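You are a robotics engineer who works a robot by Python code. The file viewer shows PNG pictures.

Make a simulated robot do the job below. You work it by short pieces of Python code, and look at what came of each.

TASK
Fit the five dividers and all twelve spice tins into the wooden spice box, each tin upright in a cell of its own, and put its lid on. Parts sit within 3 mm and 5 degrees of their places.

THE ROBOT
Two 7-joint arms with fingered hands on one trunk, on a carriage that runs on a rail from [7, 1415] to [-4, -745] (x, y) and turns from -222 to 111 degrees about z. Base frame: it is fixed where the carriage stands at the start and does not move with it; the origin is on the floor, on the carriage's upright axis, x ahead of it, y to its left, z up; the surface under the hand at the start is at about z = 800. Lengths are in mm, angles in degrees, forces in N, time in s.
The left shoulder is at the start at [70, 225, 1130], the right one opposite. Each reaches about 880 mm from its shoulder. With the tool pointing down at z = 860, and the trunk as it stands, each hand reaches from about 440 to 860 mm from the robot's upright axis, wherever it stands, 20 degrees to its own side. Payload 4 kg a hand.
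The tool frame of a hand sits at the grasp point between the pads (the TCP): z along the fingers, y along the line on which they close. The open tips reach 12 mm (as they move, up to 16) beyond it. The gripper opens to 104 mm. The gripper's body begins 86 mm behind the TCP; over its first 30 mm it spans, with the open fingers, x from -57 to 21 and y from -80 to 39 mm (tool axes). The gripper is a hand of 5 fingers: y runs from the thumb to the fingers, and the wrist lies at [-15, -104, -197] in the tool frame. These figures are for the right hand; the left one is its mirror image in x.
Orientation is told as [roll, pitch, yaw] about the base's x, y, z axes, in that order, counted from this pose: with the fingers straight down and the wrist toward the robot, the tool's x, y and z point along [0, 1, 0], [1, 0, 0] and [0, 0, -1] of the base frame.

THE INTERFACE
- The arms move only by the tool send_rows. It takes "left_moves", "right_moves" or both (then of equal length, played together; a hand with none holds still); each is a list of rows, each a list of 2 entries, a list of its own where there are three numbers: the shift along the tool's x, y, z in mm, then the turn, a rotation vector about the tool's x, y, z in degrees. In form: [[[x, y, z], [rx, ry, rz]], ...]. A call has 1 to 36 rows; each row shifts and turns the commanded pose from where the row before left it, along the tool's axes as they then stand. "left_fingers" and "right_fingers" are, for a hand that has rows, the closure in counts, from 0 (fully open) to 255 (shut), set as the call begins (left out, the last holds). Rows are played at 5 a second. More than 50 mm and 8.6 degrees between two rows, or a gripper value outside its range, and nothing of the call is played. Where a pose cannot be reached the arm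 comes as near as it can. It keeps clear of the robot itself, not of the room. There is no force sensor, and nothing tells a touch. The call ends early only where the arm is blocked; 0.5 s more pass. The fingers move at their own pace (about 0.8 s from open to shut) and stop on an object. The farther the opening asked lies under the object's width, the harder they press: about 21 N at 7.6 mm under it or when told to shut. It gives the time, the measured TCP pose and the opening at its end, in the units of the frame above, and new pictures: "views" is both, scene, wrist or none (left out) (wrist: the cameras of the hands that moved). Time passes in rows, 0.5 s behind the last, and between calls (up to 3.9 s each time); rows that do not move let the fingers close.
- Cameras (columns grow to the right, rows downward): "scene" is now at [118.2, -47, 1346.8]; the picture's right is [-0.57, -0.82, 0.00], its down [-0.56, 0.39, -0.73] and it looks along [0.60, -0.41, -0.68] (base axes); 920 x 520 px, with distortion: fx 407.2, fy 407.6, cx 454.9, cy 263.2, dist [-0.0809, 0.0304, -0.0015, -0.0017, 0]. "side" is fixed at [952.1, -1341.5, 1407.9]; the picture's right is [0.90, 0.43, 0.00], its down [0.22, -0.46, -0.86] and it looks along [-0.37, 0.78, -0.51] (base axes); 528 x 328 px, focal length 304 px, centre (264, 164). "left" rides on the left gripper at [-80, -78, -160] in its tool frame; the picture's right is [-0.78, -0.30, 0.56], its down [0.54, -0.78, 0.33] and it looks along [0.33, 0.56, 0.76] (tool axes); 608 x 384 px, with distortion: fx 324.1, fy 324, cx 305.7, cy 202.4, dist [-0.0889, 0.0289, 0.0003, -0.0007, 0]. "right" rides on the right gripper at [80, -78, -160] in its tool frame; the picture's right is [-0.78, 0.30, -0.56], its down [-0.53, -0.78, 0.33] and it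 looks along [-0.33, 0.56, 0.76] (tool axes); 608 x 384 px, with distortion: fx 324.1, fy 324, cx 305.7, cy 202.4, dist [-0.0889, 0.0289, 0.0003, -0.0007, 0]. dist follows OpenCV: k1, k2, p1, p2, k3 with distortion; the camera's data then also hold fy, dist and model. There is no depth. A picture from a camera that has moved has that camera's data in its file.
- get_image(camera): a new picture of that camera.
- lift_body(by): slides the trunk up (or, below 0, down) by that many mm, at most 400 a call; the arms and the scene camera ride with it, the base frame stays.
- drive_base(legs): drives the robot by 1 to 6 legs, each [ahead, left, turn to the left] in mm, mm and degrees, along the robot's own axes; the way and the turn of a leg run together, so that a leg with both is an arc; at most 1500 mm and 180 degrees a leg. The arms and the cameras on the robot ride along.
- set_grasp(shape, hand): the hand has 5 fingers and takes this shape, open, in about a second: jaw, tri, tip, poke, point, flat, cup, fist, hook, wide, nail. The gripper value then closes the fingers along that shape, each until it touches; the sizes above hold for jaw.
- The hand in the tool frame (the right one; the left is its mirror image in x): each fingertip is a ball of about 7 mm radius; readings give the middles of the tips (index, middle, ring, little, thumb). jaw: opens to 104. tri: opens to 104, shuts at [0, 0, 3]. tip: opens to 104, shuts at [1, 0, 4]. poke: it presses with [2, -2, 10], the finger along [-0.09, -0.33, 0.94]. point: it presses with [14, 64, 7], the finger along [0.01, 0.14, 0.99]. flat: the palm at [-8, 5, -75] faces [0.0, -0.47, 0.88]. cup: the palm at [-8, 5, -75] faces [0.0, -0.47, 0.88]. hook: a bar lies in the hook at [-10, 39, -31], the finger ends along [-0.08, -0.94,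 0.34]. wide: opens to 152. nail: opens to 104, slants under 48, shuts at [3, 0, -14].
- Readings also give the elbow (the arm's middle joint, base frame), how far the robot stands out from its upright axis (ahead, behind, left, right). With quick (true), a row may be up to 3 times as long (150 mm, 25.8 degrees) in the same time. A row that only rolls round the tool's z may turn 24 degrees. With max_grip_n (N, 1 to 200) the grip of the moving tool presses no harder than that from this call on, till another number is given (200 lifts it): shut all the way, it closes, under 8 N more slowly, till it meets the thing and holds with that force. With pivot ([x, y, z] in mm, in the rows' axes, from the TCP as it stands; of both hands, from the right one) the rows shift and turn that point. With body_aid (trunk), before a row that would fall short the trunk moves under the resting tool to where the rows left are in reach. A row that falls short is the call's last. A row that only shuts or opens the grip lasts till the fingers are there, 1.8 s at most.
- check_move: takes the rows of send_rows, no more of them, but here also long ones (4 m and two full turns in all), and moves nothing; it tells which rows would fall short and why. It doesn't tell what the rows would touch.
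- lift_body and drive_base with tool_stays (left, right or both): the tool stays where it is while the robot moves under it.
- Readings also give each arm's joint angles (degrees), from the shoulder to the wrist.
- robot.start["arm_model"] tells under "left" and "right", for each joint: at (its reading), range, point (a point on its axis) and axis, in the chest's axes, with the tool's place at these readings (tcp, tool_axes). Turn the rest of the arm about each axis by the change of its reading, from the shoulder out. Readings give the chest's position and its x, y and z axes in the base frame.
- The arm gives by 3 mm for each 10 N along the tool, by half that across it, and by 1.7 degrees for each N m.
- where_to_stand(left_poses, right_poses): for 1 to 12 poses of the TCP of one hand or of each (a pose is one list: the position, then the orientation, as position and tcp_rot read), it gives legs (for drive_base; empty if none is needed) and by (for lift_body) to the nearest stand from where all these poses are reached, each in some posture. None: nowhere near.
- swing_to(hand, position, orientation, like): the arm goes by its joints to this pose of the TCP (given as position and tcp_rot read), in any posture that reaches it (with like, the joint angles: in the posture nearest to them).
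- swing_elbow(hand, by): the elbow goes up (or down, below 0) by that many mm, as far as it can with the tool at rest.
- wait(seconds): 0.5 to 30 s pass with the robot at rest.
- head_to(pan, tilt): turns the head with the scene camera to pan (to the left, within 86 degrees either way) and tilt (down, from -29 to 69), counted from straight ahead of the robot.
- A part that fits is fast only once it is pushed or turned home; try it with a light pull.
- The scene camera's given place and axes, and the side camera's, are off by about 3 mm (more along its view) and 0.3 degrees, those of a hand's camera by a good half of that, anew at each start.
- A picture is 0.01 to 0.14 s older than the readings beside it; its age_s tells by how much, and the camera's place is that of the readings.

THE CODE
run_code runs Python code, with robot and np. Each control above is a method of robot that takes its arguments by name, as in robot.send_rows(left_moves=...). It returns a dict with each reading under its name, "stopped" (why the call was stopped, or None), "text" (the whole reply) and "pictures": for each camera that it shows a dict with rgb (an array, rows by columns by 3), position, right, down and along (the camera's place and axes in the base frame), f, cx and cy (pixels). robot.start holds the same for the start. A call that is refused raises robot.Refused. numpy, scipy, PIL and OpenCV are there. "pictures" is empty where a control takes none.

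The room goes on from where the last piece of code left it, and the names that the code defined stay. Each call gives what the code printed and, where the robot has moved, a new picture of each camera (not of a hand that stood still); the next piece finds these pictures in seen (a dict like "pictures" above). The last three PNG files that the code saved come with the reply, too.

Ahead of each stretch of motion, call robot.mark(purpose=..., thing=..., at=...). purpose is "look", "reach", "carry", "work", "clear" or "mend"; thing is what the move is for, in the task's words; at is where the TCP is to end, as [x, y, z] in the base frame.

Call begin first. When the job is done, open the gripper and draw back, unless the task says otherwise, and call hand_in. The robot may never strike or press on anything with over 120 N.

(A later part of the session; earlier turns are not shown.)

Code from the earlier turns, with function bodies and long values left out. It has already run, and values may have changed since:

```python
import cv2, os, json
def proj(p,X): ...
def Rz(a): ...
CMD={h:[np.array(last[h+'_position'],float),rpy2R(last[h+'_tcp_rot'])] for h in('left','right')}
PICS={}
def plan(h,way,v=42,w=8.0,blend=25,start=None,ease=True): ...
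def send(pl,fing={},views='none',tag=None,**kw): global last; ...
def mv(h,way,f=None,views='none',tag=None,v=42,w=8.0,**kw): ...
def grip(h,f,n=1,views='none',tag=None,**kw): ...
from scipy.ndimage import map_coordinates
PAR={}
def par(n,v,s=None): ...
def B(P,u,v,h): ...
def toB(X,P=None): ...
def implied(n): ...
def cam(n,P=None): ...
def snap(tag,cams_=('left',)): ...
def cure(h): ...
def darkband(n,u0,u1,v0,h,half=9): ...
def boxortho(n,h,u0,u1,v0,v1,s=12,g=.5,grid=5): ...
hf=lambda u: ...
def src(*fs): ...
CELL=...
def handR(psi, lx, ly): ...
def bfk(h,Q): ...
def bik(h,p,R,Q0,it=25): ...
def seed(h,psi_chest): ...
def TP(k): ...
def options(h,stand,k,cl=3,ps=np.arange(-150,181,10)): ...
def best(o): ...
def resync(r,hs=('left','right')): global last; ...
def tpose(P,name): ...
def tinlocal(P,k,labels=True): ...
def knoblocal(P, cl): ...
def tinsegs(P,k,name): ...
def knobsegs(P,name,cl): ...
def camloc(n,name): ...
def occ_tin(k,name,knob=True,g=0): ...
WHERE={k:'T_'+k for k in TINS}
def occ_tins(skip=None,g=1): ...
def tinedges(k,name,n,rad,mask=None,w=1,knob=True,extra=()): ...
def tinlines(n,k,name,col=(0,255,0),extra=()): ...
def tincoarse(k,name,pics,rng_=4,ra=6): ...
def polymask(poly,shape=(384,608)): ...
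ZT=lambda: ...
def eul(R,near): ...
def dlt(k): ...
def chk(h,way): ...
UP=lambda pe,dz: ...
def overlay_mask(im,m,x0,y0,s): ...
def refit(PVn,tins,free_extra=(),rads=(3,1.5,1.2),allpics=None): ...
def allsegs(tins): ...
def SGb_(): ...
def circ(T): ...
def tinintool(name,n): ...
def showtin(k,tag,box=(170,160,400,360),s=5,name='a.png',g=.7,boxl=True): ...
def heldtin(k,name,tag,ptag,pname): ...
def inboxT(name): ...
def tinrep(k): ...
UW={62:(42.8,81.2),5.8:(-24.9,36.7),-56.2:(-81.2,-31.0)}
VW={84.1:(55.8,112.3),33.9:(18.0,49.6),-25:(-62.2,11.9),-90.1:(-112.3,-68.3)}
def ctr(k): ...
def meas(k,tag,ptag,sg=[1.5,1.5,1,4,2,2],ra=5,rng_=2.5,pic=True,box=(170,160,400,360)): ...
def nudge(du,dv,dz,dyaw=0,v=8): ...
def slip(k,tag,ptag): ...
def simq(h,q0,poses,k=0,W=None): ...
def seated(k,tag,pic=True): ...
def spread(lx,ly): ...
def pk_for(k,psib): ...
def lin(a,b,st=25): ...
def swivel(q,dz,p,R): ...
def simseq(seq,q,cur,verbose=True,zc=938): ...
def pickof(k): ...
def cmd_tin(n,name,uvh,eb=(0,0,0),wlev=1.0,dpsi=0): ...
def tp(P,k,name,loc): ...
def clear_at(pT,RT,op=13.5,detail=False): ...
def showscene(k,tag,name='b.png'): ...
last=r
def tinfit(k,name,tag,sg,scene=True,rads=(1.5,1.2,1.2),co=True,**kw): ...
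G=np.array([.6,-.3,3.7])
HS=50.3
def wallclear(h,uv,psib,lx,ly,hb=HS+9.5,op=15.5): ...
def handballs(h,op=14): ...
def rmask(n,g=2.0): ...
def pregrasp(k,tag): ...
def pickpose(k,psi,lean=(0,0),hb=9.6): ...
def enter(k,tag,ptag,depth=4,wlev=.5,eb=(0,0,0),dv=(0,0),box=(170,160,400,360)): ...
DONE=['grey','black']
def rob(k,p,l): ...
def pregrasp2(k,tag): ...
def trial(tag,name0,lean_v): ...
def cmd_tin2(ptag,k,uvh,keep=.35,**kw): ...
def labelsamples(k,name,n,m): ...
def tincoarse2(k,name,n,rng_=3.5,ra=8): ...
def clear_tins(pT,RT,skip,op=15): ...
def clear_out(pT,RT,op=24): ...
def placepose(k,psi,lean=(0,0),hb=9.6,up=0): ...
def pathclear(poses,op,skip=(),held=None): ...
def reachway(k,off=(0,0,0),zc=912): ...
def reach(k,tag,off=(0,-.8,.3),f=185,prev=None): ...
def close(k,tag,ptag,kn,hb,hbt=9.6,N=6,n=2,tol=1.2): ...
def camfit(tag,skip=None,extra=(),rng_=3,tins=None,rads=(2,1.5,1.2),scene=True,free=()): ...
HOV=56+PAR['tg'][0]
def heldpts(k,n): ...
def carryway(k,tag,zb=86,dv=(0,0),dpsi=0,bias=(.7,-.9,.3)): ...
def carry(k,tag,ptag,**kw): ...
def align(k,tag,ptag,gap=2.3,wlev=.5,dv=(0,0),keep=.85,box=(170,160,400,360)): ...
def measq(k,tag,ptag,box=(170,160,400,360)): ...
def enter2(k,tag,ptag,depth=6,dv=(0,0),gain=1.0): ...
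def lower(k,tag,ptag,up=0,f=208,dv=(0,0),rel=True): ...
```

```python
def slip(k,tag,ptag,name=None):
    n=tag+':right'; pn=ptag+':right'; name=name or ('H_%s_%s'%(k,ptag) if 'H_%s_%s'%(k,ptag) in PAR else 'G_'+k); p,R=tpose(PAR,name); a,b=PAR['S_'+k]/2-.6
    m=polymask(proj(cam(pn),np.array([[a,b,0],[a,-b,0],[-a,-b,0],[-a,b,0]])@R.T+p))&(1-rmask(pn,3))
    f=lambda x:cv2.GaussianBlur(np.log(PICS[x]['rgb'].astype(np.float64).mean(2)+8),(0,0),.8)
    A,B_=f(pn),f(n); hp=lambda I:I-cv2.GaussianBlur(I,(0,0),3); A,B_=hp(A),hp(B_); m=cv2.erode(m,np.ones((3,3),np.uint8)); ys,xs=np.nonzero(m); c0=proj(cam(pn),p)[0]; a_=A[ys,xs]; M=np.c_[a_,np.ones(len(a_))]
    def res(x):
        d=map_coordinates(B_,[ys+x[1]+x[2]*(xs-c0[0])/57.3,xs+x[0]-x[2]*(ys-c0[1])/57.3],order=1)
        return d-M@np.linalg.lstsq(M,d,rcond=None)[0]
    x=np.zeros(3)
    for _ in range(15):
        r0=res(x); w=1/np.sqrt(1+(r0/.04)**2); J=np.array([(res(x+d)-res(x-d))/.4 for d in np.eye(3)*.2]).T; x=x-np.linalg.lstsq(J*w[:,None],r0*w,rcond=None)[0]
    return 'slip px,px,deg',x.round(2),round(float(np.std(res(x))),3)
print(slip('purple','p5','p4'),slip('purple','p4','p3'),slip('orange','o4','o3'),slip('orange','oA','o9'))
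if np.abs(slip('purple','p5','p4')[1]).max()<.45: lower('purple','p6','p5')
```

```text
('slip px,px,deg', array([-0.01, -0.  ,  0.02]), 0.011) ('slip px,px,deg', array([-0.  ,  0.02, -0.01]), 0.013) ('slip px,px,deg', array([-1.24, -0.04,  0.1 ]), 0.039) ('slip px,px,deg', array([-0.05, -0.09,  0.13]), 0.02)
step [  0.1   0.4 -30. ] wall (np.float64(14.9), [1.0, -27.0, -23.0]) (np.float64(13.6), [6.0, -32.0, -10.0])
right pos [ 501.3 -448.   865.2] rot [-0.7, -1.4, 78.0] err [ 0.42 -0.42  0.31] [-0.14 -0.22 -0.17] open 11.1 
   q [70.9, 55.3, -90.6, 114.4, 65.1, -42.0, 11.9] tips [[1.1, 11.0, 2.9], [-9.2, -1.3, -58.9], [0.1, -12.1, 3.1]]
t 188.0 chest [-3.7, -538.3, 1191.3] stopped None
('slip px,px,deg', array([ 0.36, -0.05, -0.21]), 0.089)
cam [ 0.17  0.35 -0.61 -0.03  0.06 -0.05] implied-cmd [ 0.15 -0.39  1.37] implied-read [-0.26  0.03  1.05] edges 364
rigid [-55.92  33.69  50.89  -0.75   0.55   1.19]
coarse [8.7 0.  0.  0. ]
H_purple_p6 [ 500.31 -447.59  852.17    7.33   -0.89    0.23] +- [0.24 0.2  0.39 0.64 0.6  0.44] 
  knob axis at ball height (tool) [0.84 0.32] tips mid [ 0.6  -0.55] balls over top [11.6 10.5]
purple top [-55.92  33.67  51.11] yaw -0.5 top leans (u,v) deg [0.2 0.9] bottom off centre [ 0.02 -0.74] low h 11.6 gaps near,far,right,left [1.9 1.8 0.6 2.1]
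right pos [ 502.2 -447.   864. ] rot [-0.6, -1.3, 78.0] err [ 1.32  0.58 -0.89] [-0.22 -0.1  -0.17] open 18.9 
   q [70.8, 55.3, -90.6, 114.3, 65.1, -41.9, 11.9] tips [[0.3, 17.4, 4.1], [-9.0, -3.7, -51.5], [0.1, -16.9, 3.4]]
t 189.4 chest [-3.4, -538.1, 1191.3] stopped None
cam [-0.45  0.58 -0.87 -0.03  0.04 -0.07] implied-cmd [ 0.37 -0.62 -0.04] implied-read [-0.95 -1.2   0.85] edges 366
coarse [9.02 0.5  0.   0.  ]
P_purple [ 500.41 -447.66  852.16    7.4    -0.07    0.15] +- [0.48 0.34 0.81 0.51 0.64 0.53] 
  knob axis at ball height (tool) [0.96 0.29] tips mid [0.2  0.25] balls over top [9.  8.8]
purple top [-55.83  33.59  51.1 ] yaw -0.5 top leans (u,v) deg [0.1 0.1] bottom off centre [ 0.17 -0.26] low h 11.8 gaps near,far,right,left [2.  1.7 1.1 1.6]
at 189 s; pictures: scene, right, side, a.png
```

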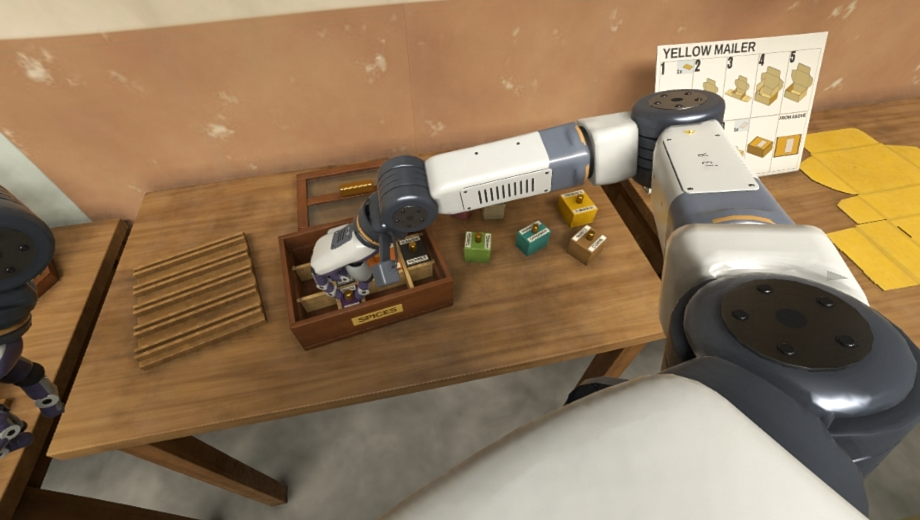

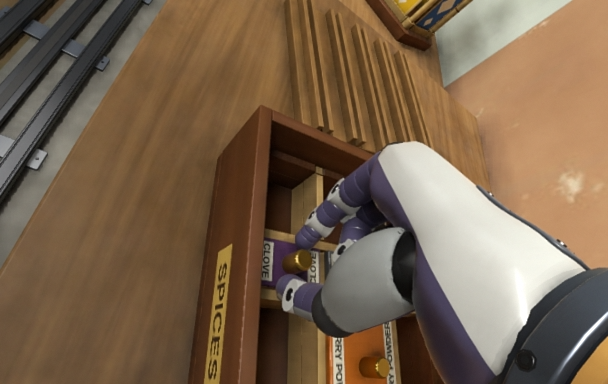

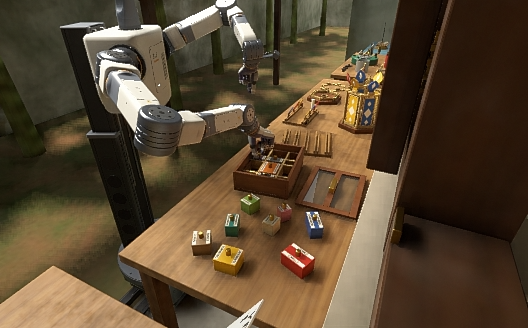

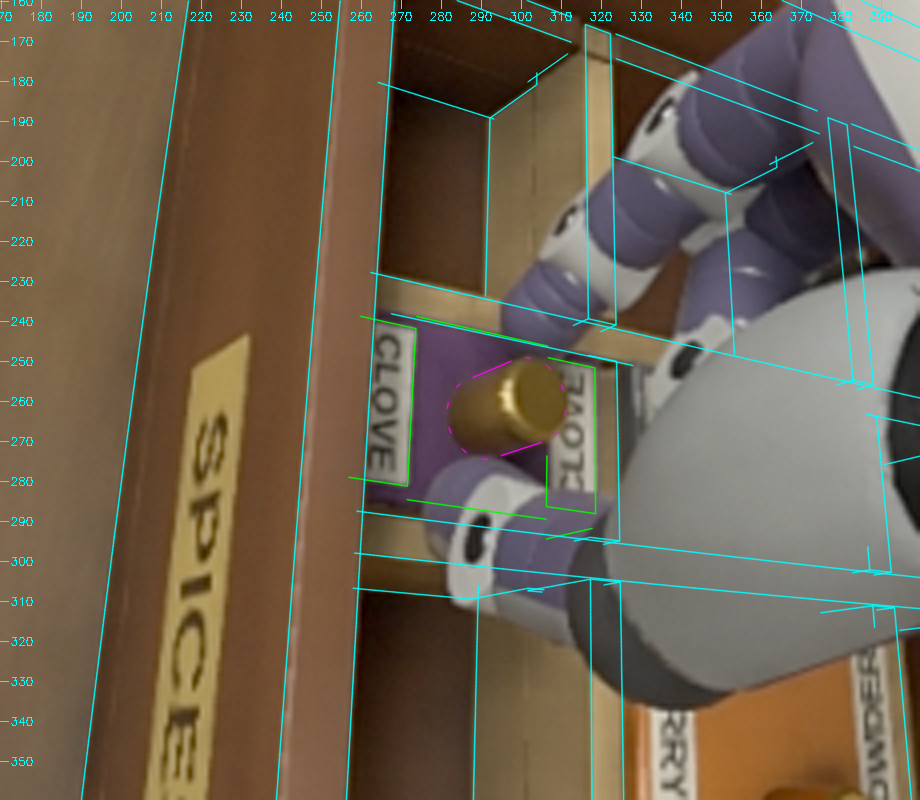

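```python
HS=51.0
def pickpose(k,psi,lean=(0,0),hb=9.2):
    R=handR(psi,*lean); return np.r_[PAR['T_'+k][:2],ZT()+hb]-R@G,eul(R,psi)
def take(k,t,prev,**kw):
    kn,hb=reach(k,t+'1',prev=prev,**kw)
    if np.hypot(*(kn[:2]-G[:2]))<3.5 and 6.5<hb<13: close(k,t+'2',t+'1',kn,hb,hbt=9.3)
    else: print('NOT CLOSED')
take('pink','q','purple')
```

```text
rows 13 margin 28 elbow z 1124 clear [12, 13, 18, 22, 32, 41, 42, 39, 33, 32, 32, 24, 23, 27, 23, 24, 33, 46, 52, 53, 44, 35, 30, 26, 25, 24]
right pos [ 696.  -674.5  852.4] rot [-5.8, -0.1, 128.4] err [ 0.79  0.04 -1.12] [-0.05  0.22  0.15] open 28.0 
   q [71.2, 52.7, -81.6, 49.1, 122.7, -85.7, -114.5] tips [[0.5, 21.4, 3.9], [-9.0, -2.9, -47.3], [-0.6, -22.2, 3.3]]
t 192.5 chest [-2.9, -539.3, 1189.2] stopped None
cam [ 1.34 -1.14  1.35 -0.09 -0.19  0.05] implied-cmd [-0.41  1.9  -1.  ] implied-read [-1.19  1.86  0.12] edges 783
pink [ 695.13 -673.99   52.32] [34.48 28.3 ] knob in tool [ 0.97 -1.28] balls over top 8.5 [8.3 9.1]
right pos [ 695.8 -674.1  853.7] rot [-5.8, -0.1, 128.3] err [0.59 0.44 0.18] [-0.05  0.22  0.05] open 5.5 
   q [71.2, 52.8, -81.6, 49.1, 122.7, -85.7, -114.4] tips [[1.5, 8.5, 4.3], [-7.9, -4.5, -53.7], [-0.1, -14.3, 3.1]]
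t 194.3 chest [-3.1, -539.2, 1189.2] stopped None
cam [ 0.97 -1.04  1.21 -0.03 -0.24  0.02] implied-cmd [-0.55  1.62 -0.24] implied-read [-1.14  1.19 -0.42] edges 736
coarse [5.48 1.   0.   1.  ]
G_pink [ 695.74 -674.38  840.27   53.3    -1.2     1.02] +- [0.12 0.21 0.27 0.49 0.3  0.41] 
  knob axis at ball height (tool) [ 0.32 -1.58] tips mid [ 0.7 -2.9] balls over top [8.8 9.7]
moved [ 0.6 -0.4  1. ]
at 194 s; pictures: scene, right, side, a.png
```

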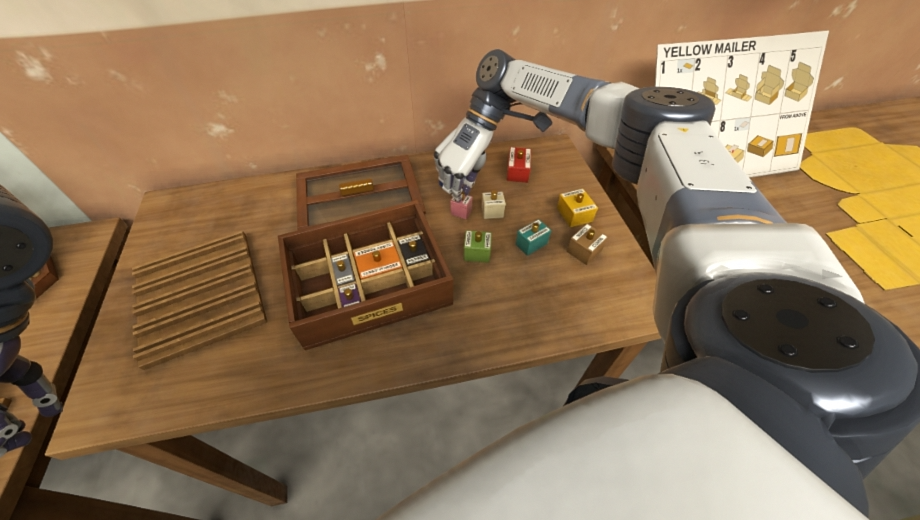

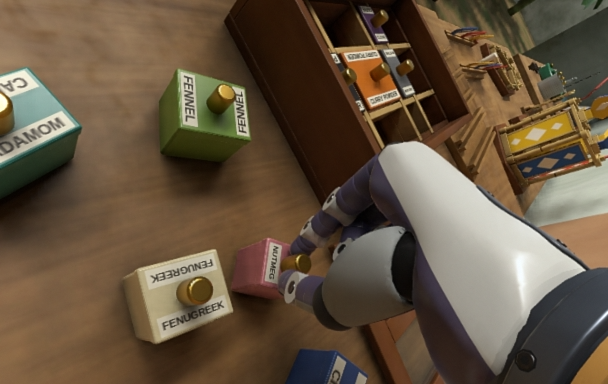

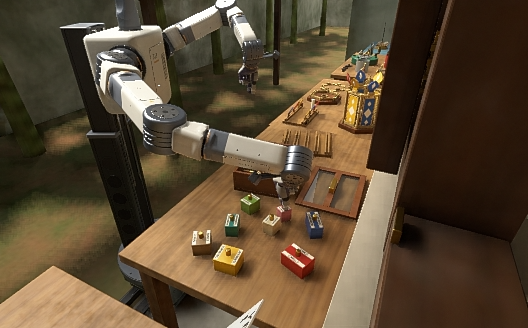

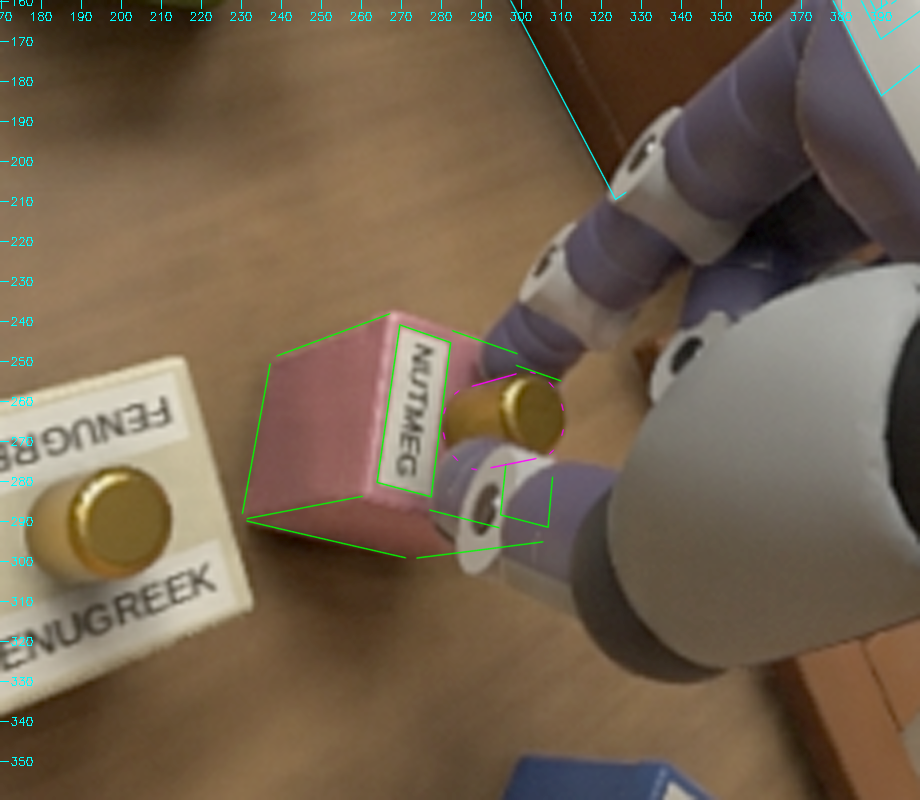

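```python
carry('pink','q3','q2')
```

```text
rows 13 margin 28 elbow z 1125 [-6.3 -0.7 82.8] hand clear 30.0 tin clear [20, 20, 20, 20, 23, 27, 41, 48, 31, 19, 12, 13, 13, 13, 13, 13, 13, 13, 11, 11, 8, 7, 7, 7, 7, 7]
right pos [ 619.  -432.1  909.6] rot [-6.2, -0.8, 83.2] err [ 1.01 -1.54 -0.02] [0.1  0.12 0.37] open 5.8 
   q [80.3, 48.4, -91.0, 92.6, 87.6, -44.2, -17.2] tips [[0.6, 8.3, 5.2], [-8.3, -2.7, -58.5], [-0.1, -14.3, 3.1]]
t 197.4 chest [-2.7, -538.2, 1193.3] stopped None
cam [ 0.18  0.18 -0.36  0.11 -0.06  0.06] implied-cmd [0.17 0.03 0.33] implied-read [-0.84  1.57  0.34] edges 1112
rigid [62.77 32.87 95.84  0.31  0.43  0.36]
coarse [ 7.37  0.5  -0.5   0.  ]
H_pink_q3 [ 618.62 -431.93  896.02    8.8    -1.64    0.23] +- [0.38 0.26 0.63 0.35 0.3  0.34] 
  knob axis at ball height (tool) [-0.14 -1.12] tips mid [ 0.25 -3.  ] balls over top [ 9.1 10.3]
pink top [63.41 32.97 94.96] yaw 0.9 top leans (u,v) deg [0.2 1.6] bottom off centre [ 1.28 -1.96] low h 55.3 gaps near,far,right,left [ 3.   0.5 -0.6  3.3]
('slip px,px,deg', array([ 0.06,  0.42, -0.04]), 0.059)
at 197 s; pictures: scene, right, side, a.png, b.png
```

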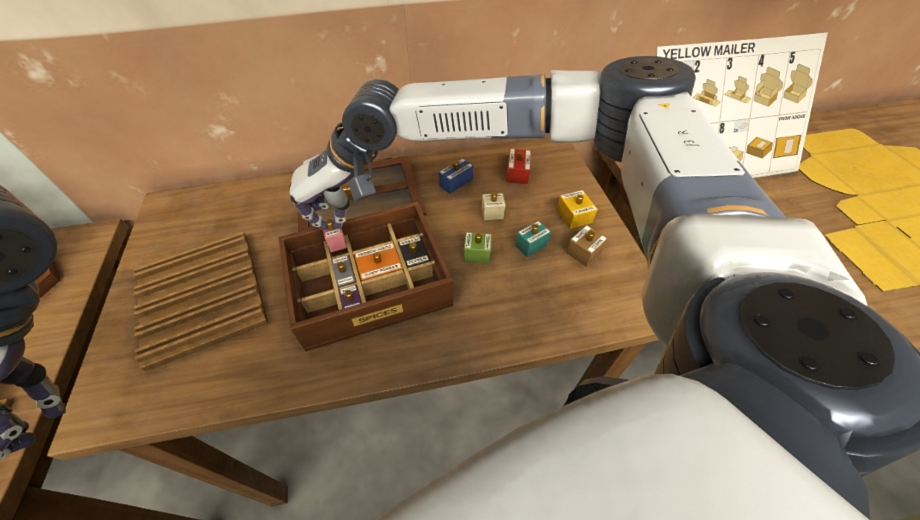

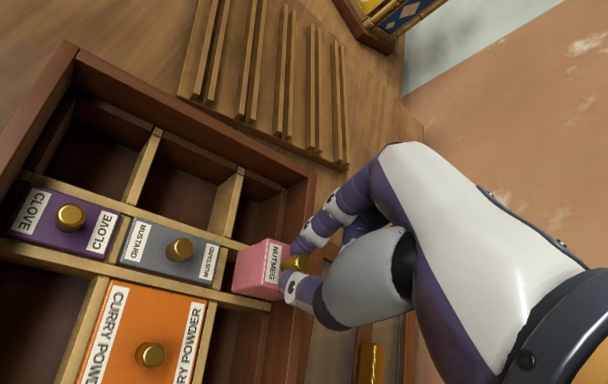

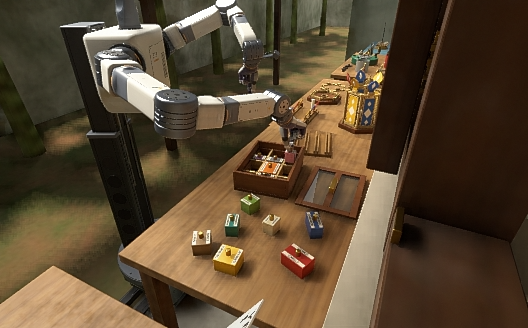

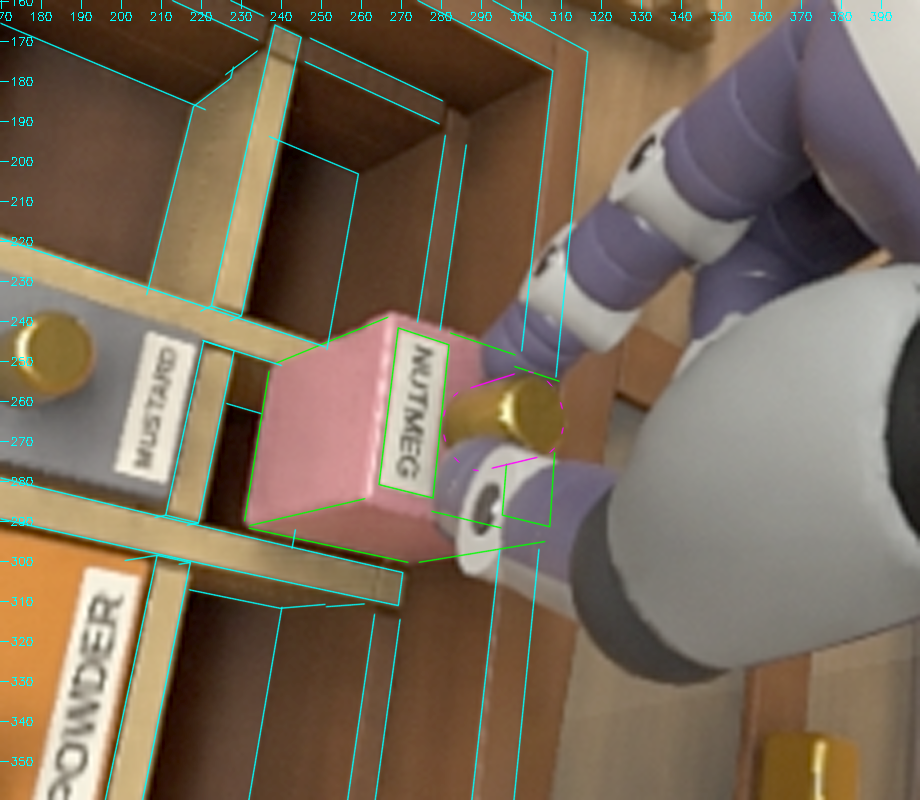

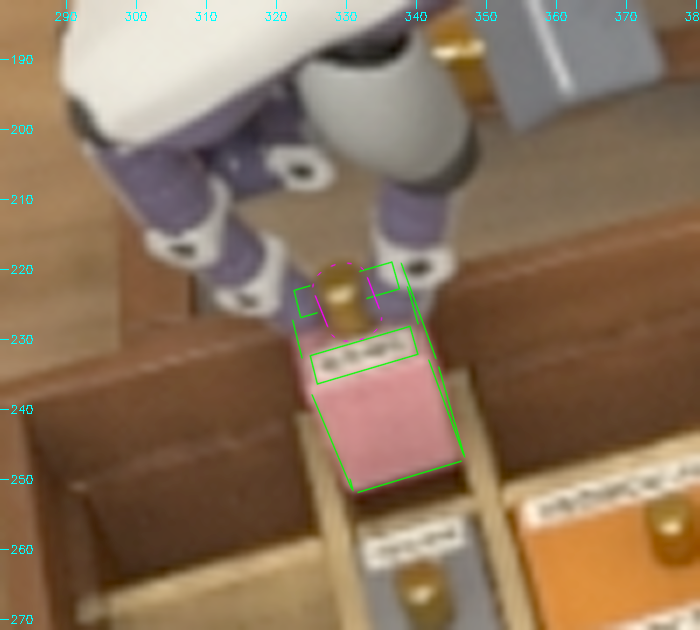

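```python
def gaps(k):
    p,R=tpose(PAR,WHERE[k]); a,b=PAR['S_'+k]/2; C=np.array([toB(p+R@[s*a,t*b,-PAR['tg'][0]]) for s in(1,-1) for t in(1,-1)]); u,v=CELL[k]; U=UW[u]; V=VW[v]
    return np.array([C[:,0].min()-U[0],U[1]-C[:,0].max(),C[:,1].min()-V[0],V[1]-C[:,1].max()])
def align(k,tag,ptag,gap=2.5,wlev=.5,dv=(0,0),keep=.85):
    top,yaw,lean,bot=inboxT(WHERE[k]); c=ctr(k)+dv+np.radians(lean)*(1-wlev)*39.2
    p1,e1=cmd_tin2(ptag,k,(*c,45.6+gap+39.2),wlev=wlev,keep=keep); p=CMD['right'][0].copy(); print('step',(p1-p).round(1),(e1-cure('right')).round(1))
    way=[(np.r_[p1[:2],p[2]-1],e1,6),(p1,e1,6)] if p[2]-p1[2]>2 else [(p1,e1,2)]
    mv('right',way,w=6); snap(tag,['scene','right']); big=measq(k,tag,ptag); showscene(k,tag); return big
def put(k,t,dv=(0,0),**kw):
    big=align(k,t+'4',t+'3',dv=dv)
    if big>.6 or gaps(k).min()<-.3: print('LOOK FIRST'); return
    if enter2(k,t+'5',t+'4'): lower(k,t+'6',t+'5',**kw)
    else: print('CHECK ENTRY')
put('pink','q',dv=(.2,-.2))
```

```text
step [-1.2  0.8 -7.5] [ 0.1 -0.8 -0.9]
right pos [ 617.7 -429.9  902.2] rot [-6.2, -1.4, 81.9] err [ 0.94 -0.15  0.12] [-0.13  0.04 -0.  ] open 5.8 
   q [79.4, 48.6, -91.3, 93.4, 85.5, -42.5, -14.7] tips [[0.6, 8.3, 5.2], [-8.3, -2.7, -58.5], [-0.1, -14.3, 3.1]]
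t 198.3 chest [-2.7, -538.2, 1193.3] stopped None
('slip px,px,deg', array([-0.01,  0.01,  0.02]), 0.007)
cam [-0.09  0.27 -0.85  0.08  0.01  0.07] implied-cmd [-0.14 -0.39  0.74] implied-read [-1.09 -0.23  0.62] edges 1139
rigid [61.97 33.72 87.83 -0.36 -0.05  1.04]
coarse [7.27 0.   0.   0.  ]
H_pink_q4 [ 617.14 -431.37  888.78    7.42   -1.02   -0.09] +- [0.23 0.18 0.37 0.33 0.27 0.29] 
  knob axis at ball height (tool) [-0.19 -1.1 ] tips mid [ 0.25 -3.  ] balls over top [ 9.2 10.4]
pink top [62.03 33.73 87.71] yaw -0.5 top leans (u,v) deg [-0.1  1. ] bottom off centre [ 0.09 -0.77] low h 48.2 gaps near,far,right,left [1.9 1.8 0.7 2.3]
step [-0.1  0.8] -8.9 0.5
right pos [ 616.7 -429.6  892.6] rot [-6.2, -1.4, 81.9] err [ 0.14 -0.6  -0.58] [-0.13  0.04 -0.  ] open 5.8 
   q [78.5, 48.4, -91.4, 92.9, 85.0, -41.7, -14.9] tips [[0.6, 8.3, 5.2], [-8.3, -2.7, -58.5], [-1.0, -12.5, 2.7]]
t 199.4 chest [-2.7, -538.4, 1193.3] stopped None
('slip px,px,deg', array([-0.28, -0.3 ,  0.87]), 0.027)
cam [ 0.06  0.7  -0.77  0.09 -0.06  0.07] implied-cmd [-0.24 -1.13  0.28] implied-read [-0.37 -0.52  0.86] edges 1002
rigid [61.73 33.77 78.35 -0.37 -0.03  1.04]
coarse [ 6.51  0.    0.   -1.  ]
H_pink_q5 [ 616.87 -431.07  878.82    6.87   -1.45    0.57] +- [0.44 0.3  0.76 0.36 0.32 0.68] 
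  knob axis at ball height (tool) [-0.29 -0.67] tips mid [-0.2 -2.1] balls over top [ 9.9 11.4]
pink top [61.8  34.06 77.75] yaw -1.0 top leans (u,v) deg [0.6 1.4] bottom off centre [-0.61 -0.72] low h 38.0 gaps near,far,right,left [1.1 2.3 0.6 2.1]
slip 0.87, z lag change -0.7
CHECK ENTRY
at 199 s; pictures: scene, right, side, a.png, b.png
```

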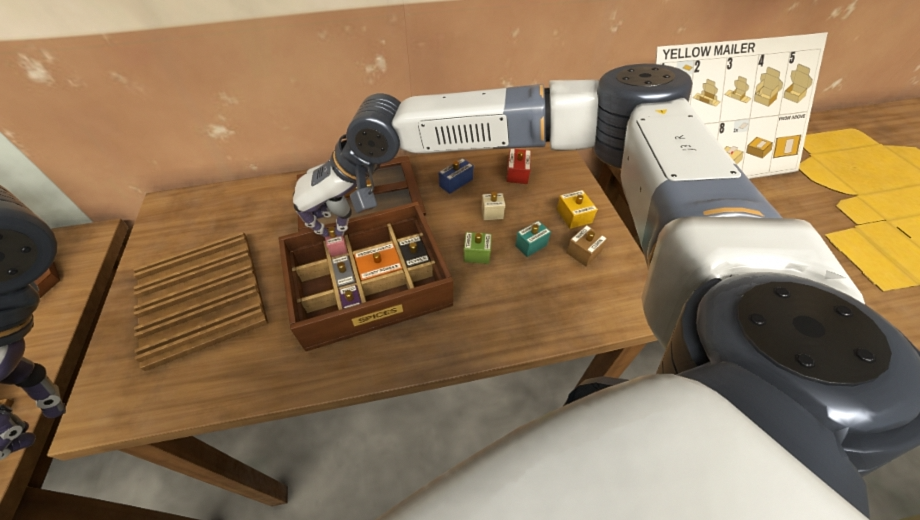

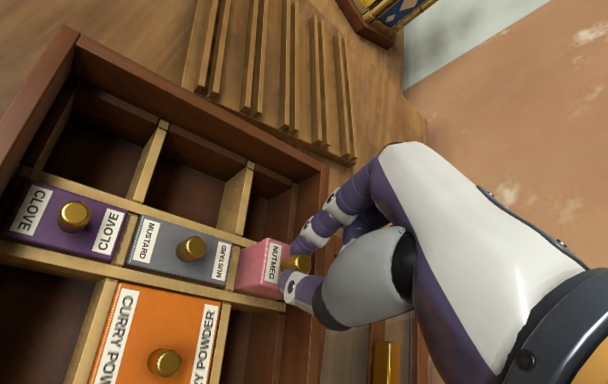

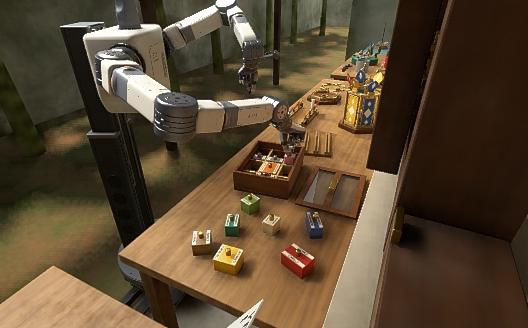

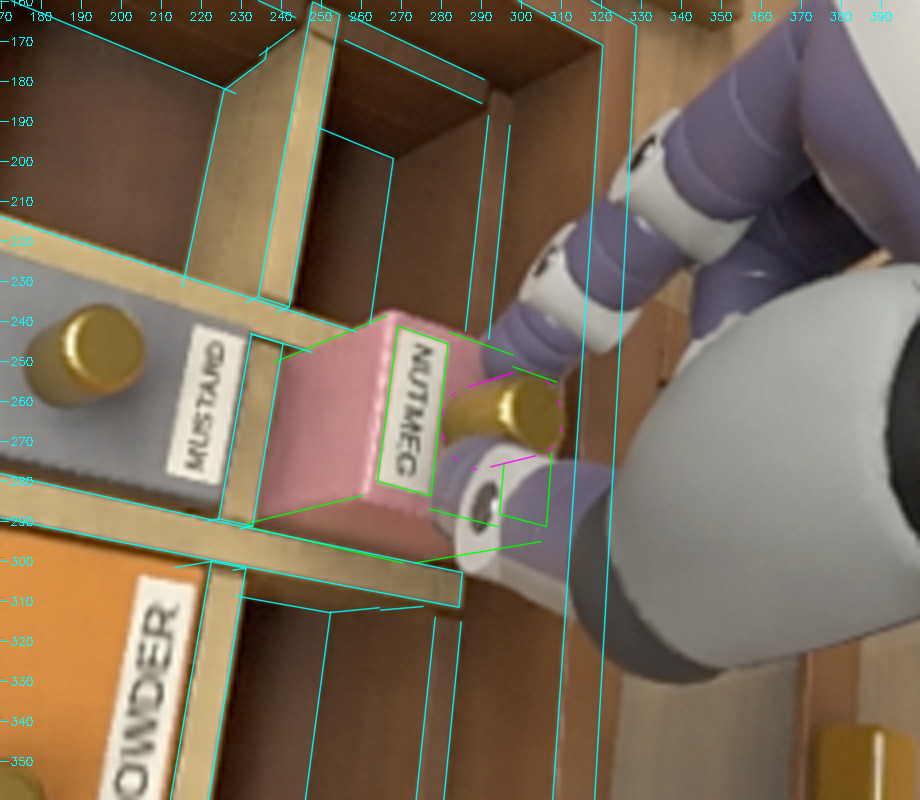

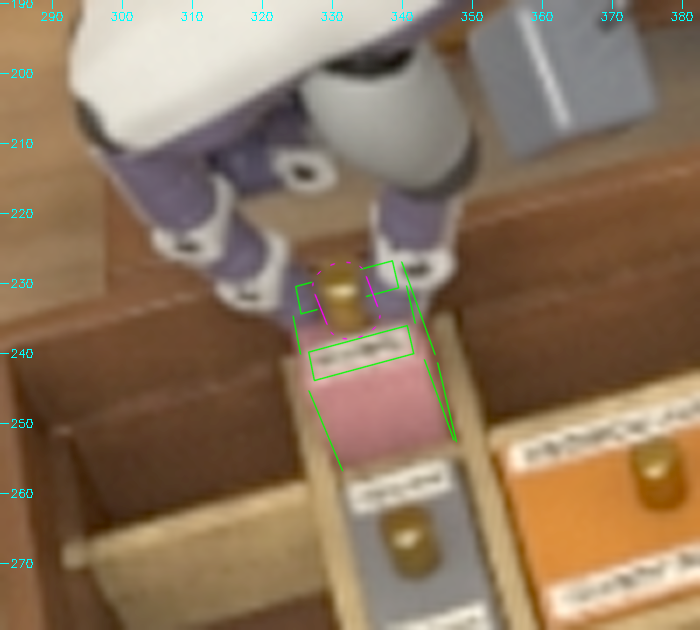

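```python
lower('pink','q6','q5',dv=(0,.4))
```

```text
step [  0.2   0.5 -26.8] wall (np.float64(14.0), [-4.0, 24.0, -6.0]) (np.float64(12.7), [-4.0, 29.0, -6.0])
right pos [ 617.2 -429.4  867.9] rot [-6.2, -1.4, 81.9] err [ 0.42 -0.88  1.47] [-0.13  0.04 -0.  ] open 5.8 
   q [75.8, 47.5, -91.8, 91.4, 83.6, -39.2, -15.5] tips [[0.6, 8.3, 5.2], [-8.3, -2.7, -58.5], [-0.1, -14.0, 2.4]]
t 200.6 chest [-2.7, -538.4, 1193.3] stopped None
('slip px,px,deg', array([-0.05,  0.13, -0.53]), 0.044)
cam [ 0.01  0.89 -1.29  0.15 -0.11  0.09] implied-cmd [-0.81 -0.86  1.29] implied-read [-1.23  0.01 -0.18] edges 1023
rigid [61.52 34.86 52.01 -1.    0.7   1.37]
coarse [ 6.55 -2.5   0.    3.  ]
H_pink_q6 [ 614.67 -429.85  850.75    8.99    0.98    6.07] +- [0.6  0.42 0.94 0.61 0.64 1.62] 
  knob axis at ball height (tool) [ 0.22 -0.54] tips mid [ 0.25 -2.85] balls over top [12.1 14.1]
pink top [59.79 35.58 49.69] yaw 1.1 top leans (u,v) deg [ 6.1 -0.9] bottom off centre [-6.37  2.37] low h 8.6 gaps near,far,right,left [-4.6  8.2  3.7 -1.1]
NOT RELEASED
at 201 s; pictures: scene, right, side, a.png
```

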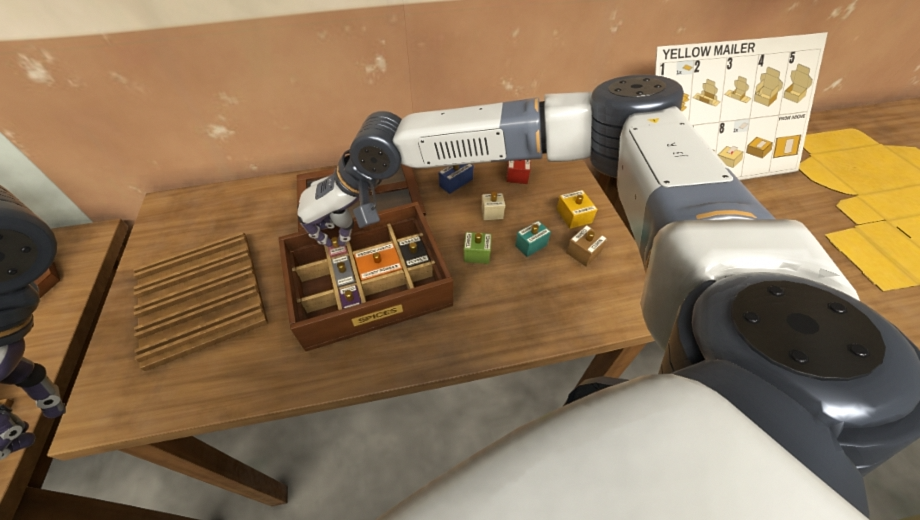

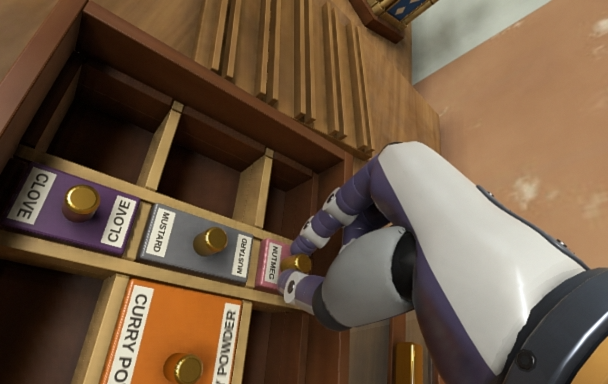

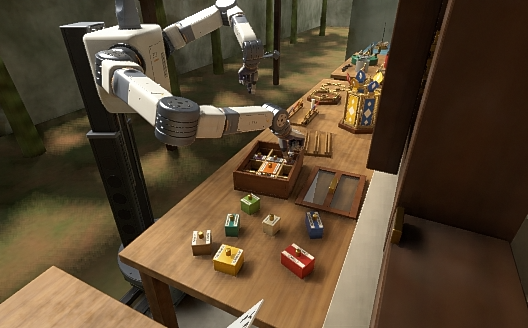

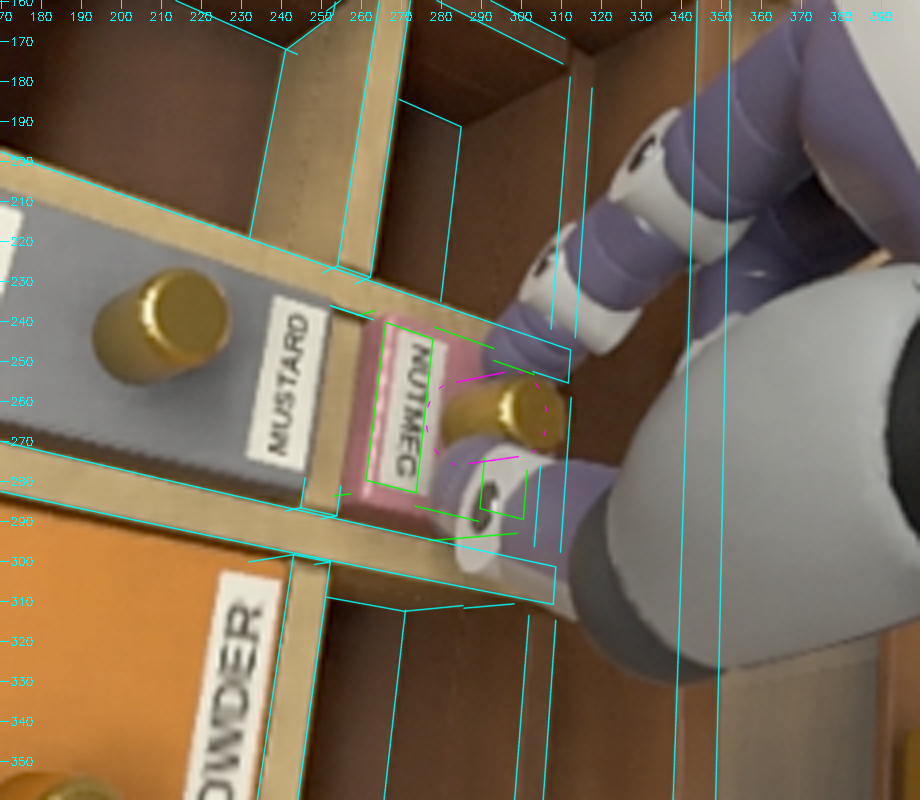

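```python
def measq(k,tag,ptag,box=(170,160,400,360)):
    s=slip(k,tag,ptag); print(s); big=max(np.abs(s[1][:2]).max(),abs(s[1][2])*.5)
    if big<.75: meas(k,tag,ptag,sg=[.5,.5,.5,1,.7,.7],ra=0,rng_=0,box=box)
    else: meas(k,tag,ptag,sg=[2,2,2,4,6,6],ra=3,rng_=1.5,box=box)
    return big
def enter2(k,tag,ptag,depth=6,dv=(0,0),gain=1.0):
    top,yaw,lean,bot=inboxT(WHERE[k]); d=(ctr(k)+dv-bot[:2])*gain; dz=45.6-depth-bot[2]; print('step',d.round(1),round(dz,1),round(-yaw,1))
    p=CMD['right'][0]; e=cure('right')+[0,0,-yaw if abs(yaw)>.6 else 0]; D=Rz(PAR['box'][2])@[*d,0]
    way=[(p+D,e,2.0),(p+D+[0,0,dz],e,5)] if np.hypot(*d)>.45 or abs(yaw)>.6 else [(p+[0,0,dz],e,5)]
    r=mv('right',way,w=4); snap(tag,['scene','right']); big=measq(k,tag,ptag); showscene(k,tag)
    dzerr=(r['right_position'][2]-CMD['right'][0][2])-(PICS[ptag+':right']['read']['right_position'][2]-PICS[ptag+':right']['cmd']['right'][0][2])
    print('slip %.2f, z lag change %.1f'%(big,dzerr)); return big<.6 and dzerr<1.8
robot.mark(purpose='clear',thing='pink spice tin',at=(CMD['right'][0]+[0,0,45]).round(1).tolist()); grip('right',208); DONE.append('pink')
c=B(PAR,61.8,34.3,HS); par('P_pink',[c[0],c[1],c[2],7.4,0,0]); WHERE['pink']='P_pink'
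take('teal','t','pink')
```

```text
right pos [ 617.2 -429.4  868.1] rot [-6.2, -1.4, 81.9] err [ 0.42 -0.88  1.67] [-0.13  0.04 -0.  ] open 17.3 
   q [75.8, 47.5, -91.8, 91.4, 83.5, -39.3, -15.5] tips [[-0.6, 17.9, 5.2], [-8.7, -4.5, -47.9], [0.3, -18.0, 3.1]]
t 201.9 chest [-2.8, -538.3, 1193.3] stopped None
rows 15 margin 27 elbow z 1133 clear [11, 12, 13, 17, 24, 31, 35, 40, 44, 40, 28, 22, 23, 24, 25, 34, 43, 45, 45, 48, 55, 67, 68, 71, 64, 58, 56, 53, 53, 52]
right pos [ 585.  -789.3  856.4] rot [-5.2, -8.0, 120.8] err [ 0.62 -0.83  2.88] [ 0.09 -0.14  0.  ] open 29.3 
   q [61.5, 80.0, -83.5, 74.2, 137.3, -78.6, -117.1] tips [[-0.2, 20.5, 4.2], [-8.3, -3.7, -46.7], [0.5, -21.8, 3.6]]
t 205.6 chest [-4.5, -538.1, 1190.9] stopped None
cam [ 0.79  0.67 -1.07 -0.03  0.02  0.13] implied-cmd [ 1.31 -0.73  2.71] implied-read [ 0.69  0.11 -0.16] edges 395
teal [ 584.06 -787.64   22.32] [34.37 52.59] knob in tool [0.95 1.65] balls over top 12.5 [14.7  9.4]
shift [-1.3  1.5 -3. ]
right pos [ 582.5 -787.2  852.3] rot [-5.4, -7.7, 121.0] err [-0.59 -0.22  1.74] [-0.06 -0.46  0.18] open 24.6 
   q [61.3, 80.0, -83.6, 74.6, 137.2, -78.1, -117.2] tips [[1.1, 12.9, 2.5], [-8.9, -4.2, -49.2], [-0.1, -12.5, 1.0]]
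t 206.3 chest [-4.3, -538.2, 1190.7] stopped None
right pos [ 582.3 -787.1  852.2] rot [-5.3, -7.9, 121.0] err [-0.79 -0.12  1.64] [ 0.06 -0.27  0.19] open 18.6 
   q [61.2, 79.9, -83.6, 74.4, 137.4, -78.2, -117.4] tips [[1.3, 11.8, 2.6], [-7.7, -3.3, -57.5], [0.2, -12.2, 0.6]]
t 207.3 chest [-4.4, -538.2, 1190.8] stopped None
cam [ 1.29  0.59 -1.21 -0.01 -0.06  0.01] implied-cmd [ 0.44 -0.52  2.64] implied-read [ 1.23 -0.41  1.  ] edges 331
coarse [ 7.24 -1.    1.    0.  ]
G_teal [ 582.94 -786.34  839.78   22.51   -0.4     0.24] +- [0.1  0.19 0.23 0.22 0.28 0.29] 
  knob axis at ball height (tool) [-0.01  1.17] tips mid [ 0.75 -0.2 ] balls over top [12.4 11. ]
moved [-1.1  1.3  0.2]
at 207 s; pictures: scene, right, side, a.png
```

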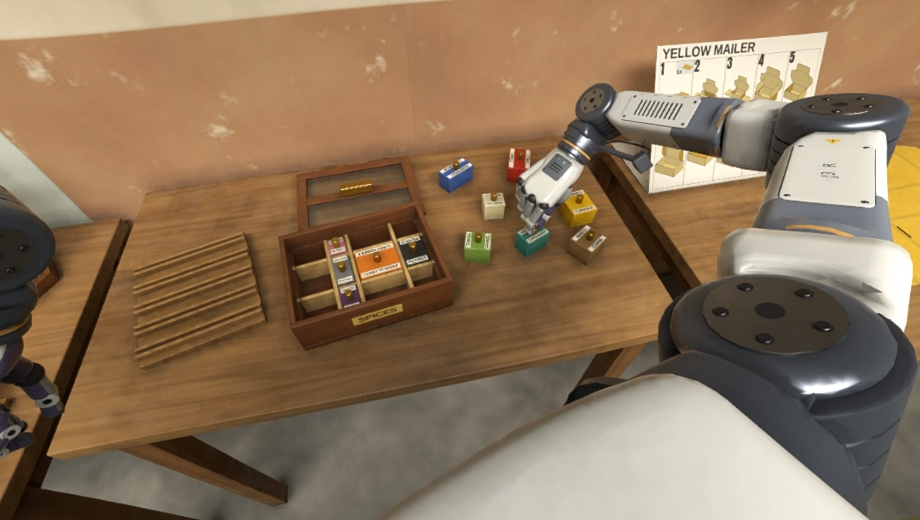

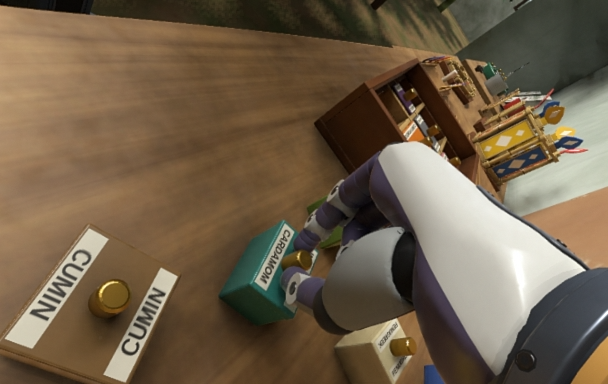

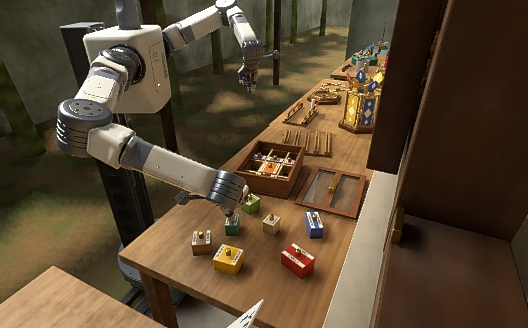

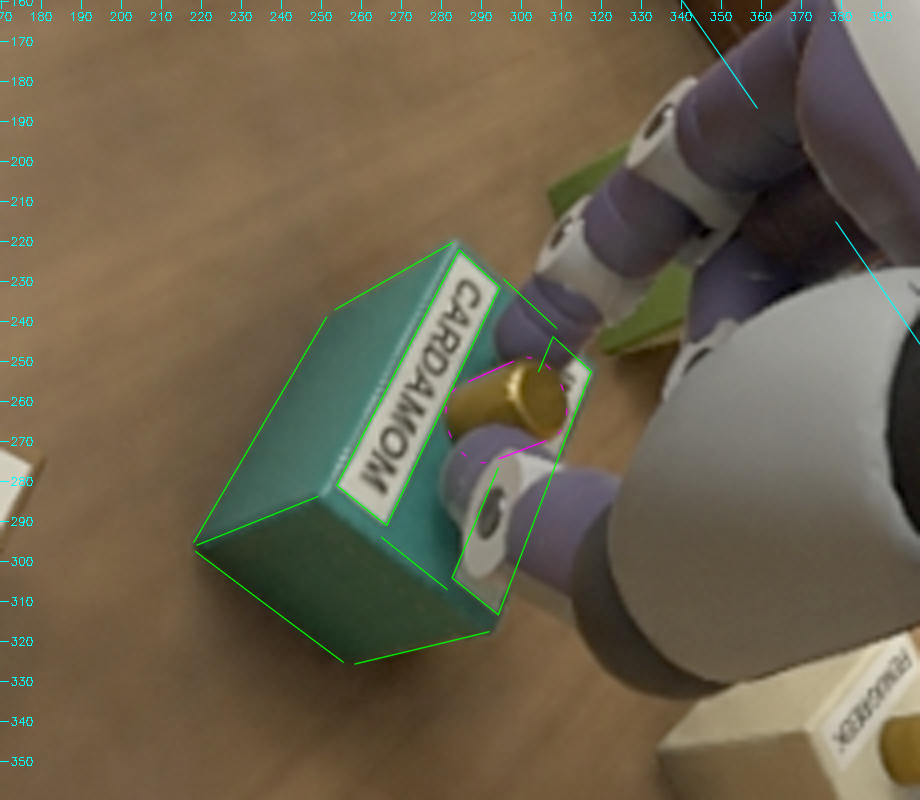

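```python
k='teal'; robot.mark(purpose='carry',thing='teal spice tin',at=B(PAR,*ctr(k),HS+13).round(1).tolist())
mv('right',[(CMD['right'][0]+[0,0,18],cure('right'),10)]); snap('t2b',['scene','right']); print(slip(k,'t2b','t2'))
meas(k,'t2b','t2',sg=[2,2,2,5,4,4],ra=6,rng_=2.5); showscene(k,'t2b')
```

```text
right pos [ 583.3 -787.8  868.1] rot [-5.0, -8.0, 121.0] err [ 0.21 -0.82 -0.46] [-0.01  0.03  0.23] open 16.8 
   q [62.2, 81.0, -82.5, 75.7, 136.8, -79.6, -115.5] tips [[1.3, 11.8, 2.6], [-8.1, -3.2, -59.1], [0.2, -12.2, 0.6]]
t 208.6 chest [-2.8, -537.7, 1190.9] stopped None
('slip px,px,deg', array([-1.08,  0.2 ,  2.78]), 0.061)
cam [ 0.93 -0.25  0.6  -0.06  0.01  0.02] implied-cmd [-0.16  0.75 -0.18] implied-read [-0.38  1.57  0.29] edges 357
rigid [ -20.95 -311.86   53.91   14.64    0.32    0.46]
coarse [ 7.26  0.   -1.   -3.  ]
H_teal_t2b [ 582.22 -785.77  854.58   19.25   -1.6     0.57] +- [0.1  0.21 0.27 0.21 0.25 0.26] 
  knob axis at ball height (tool) [0.32 0.85] tips mid [ 0.75 -0.2 ] balls over top [13.1 11.2]
teal top [ -21.12 -312.54   53.52] yaw 11.4 top leans (u,v) deg [0.2 1.7] bottom off centre [ -83.28 -397.74] low h 13.4 gaps near,far,right,left [ -86.1   80.5 -398.6  396.8]
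at 209 s; pictures: scene, right, side, a.png, b.png
```

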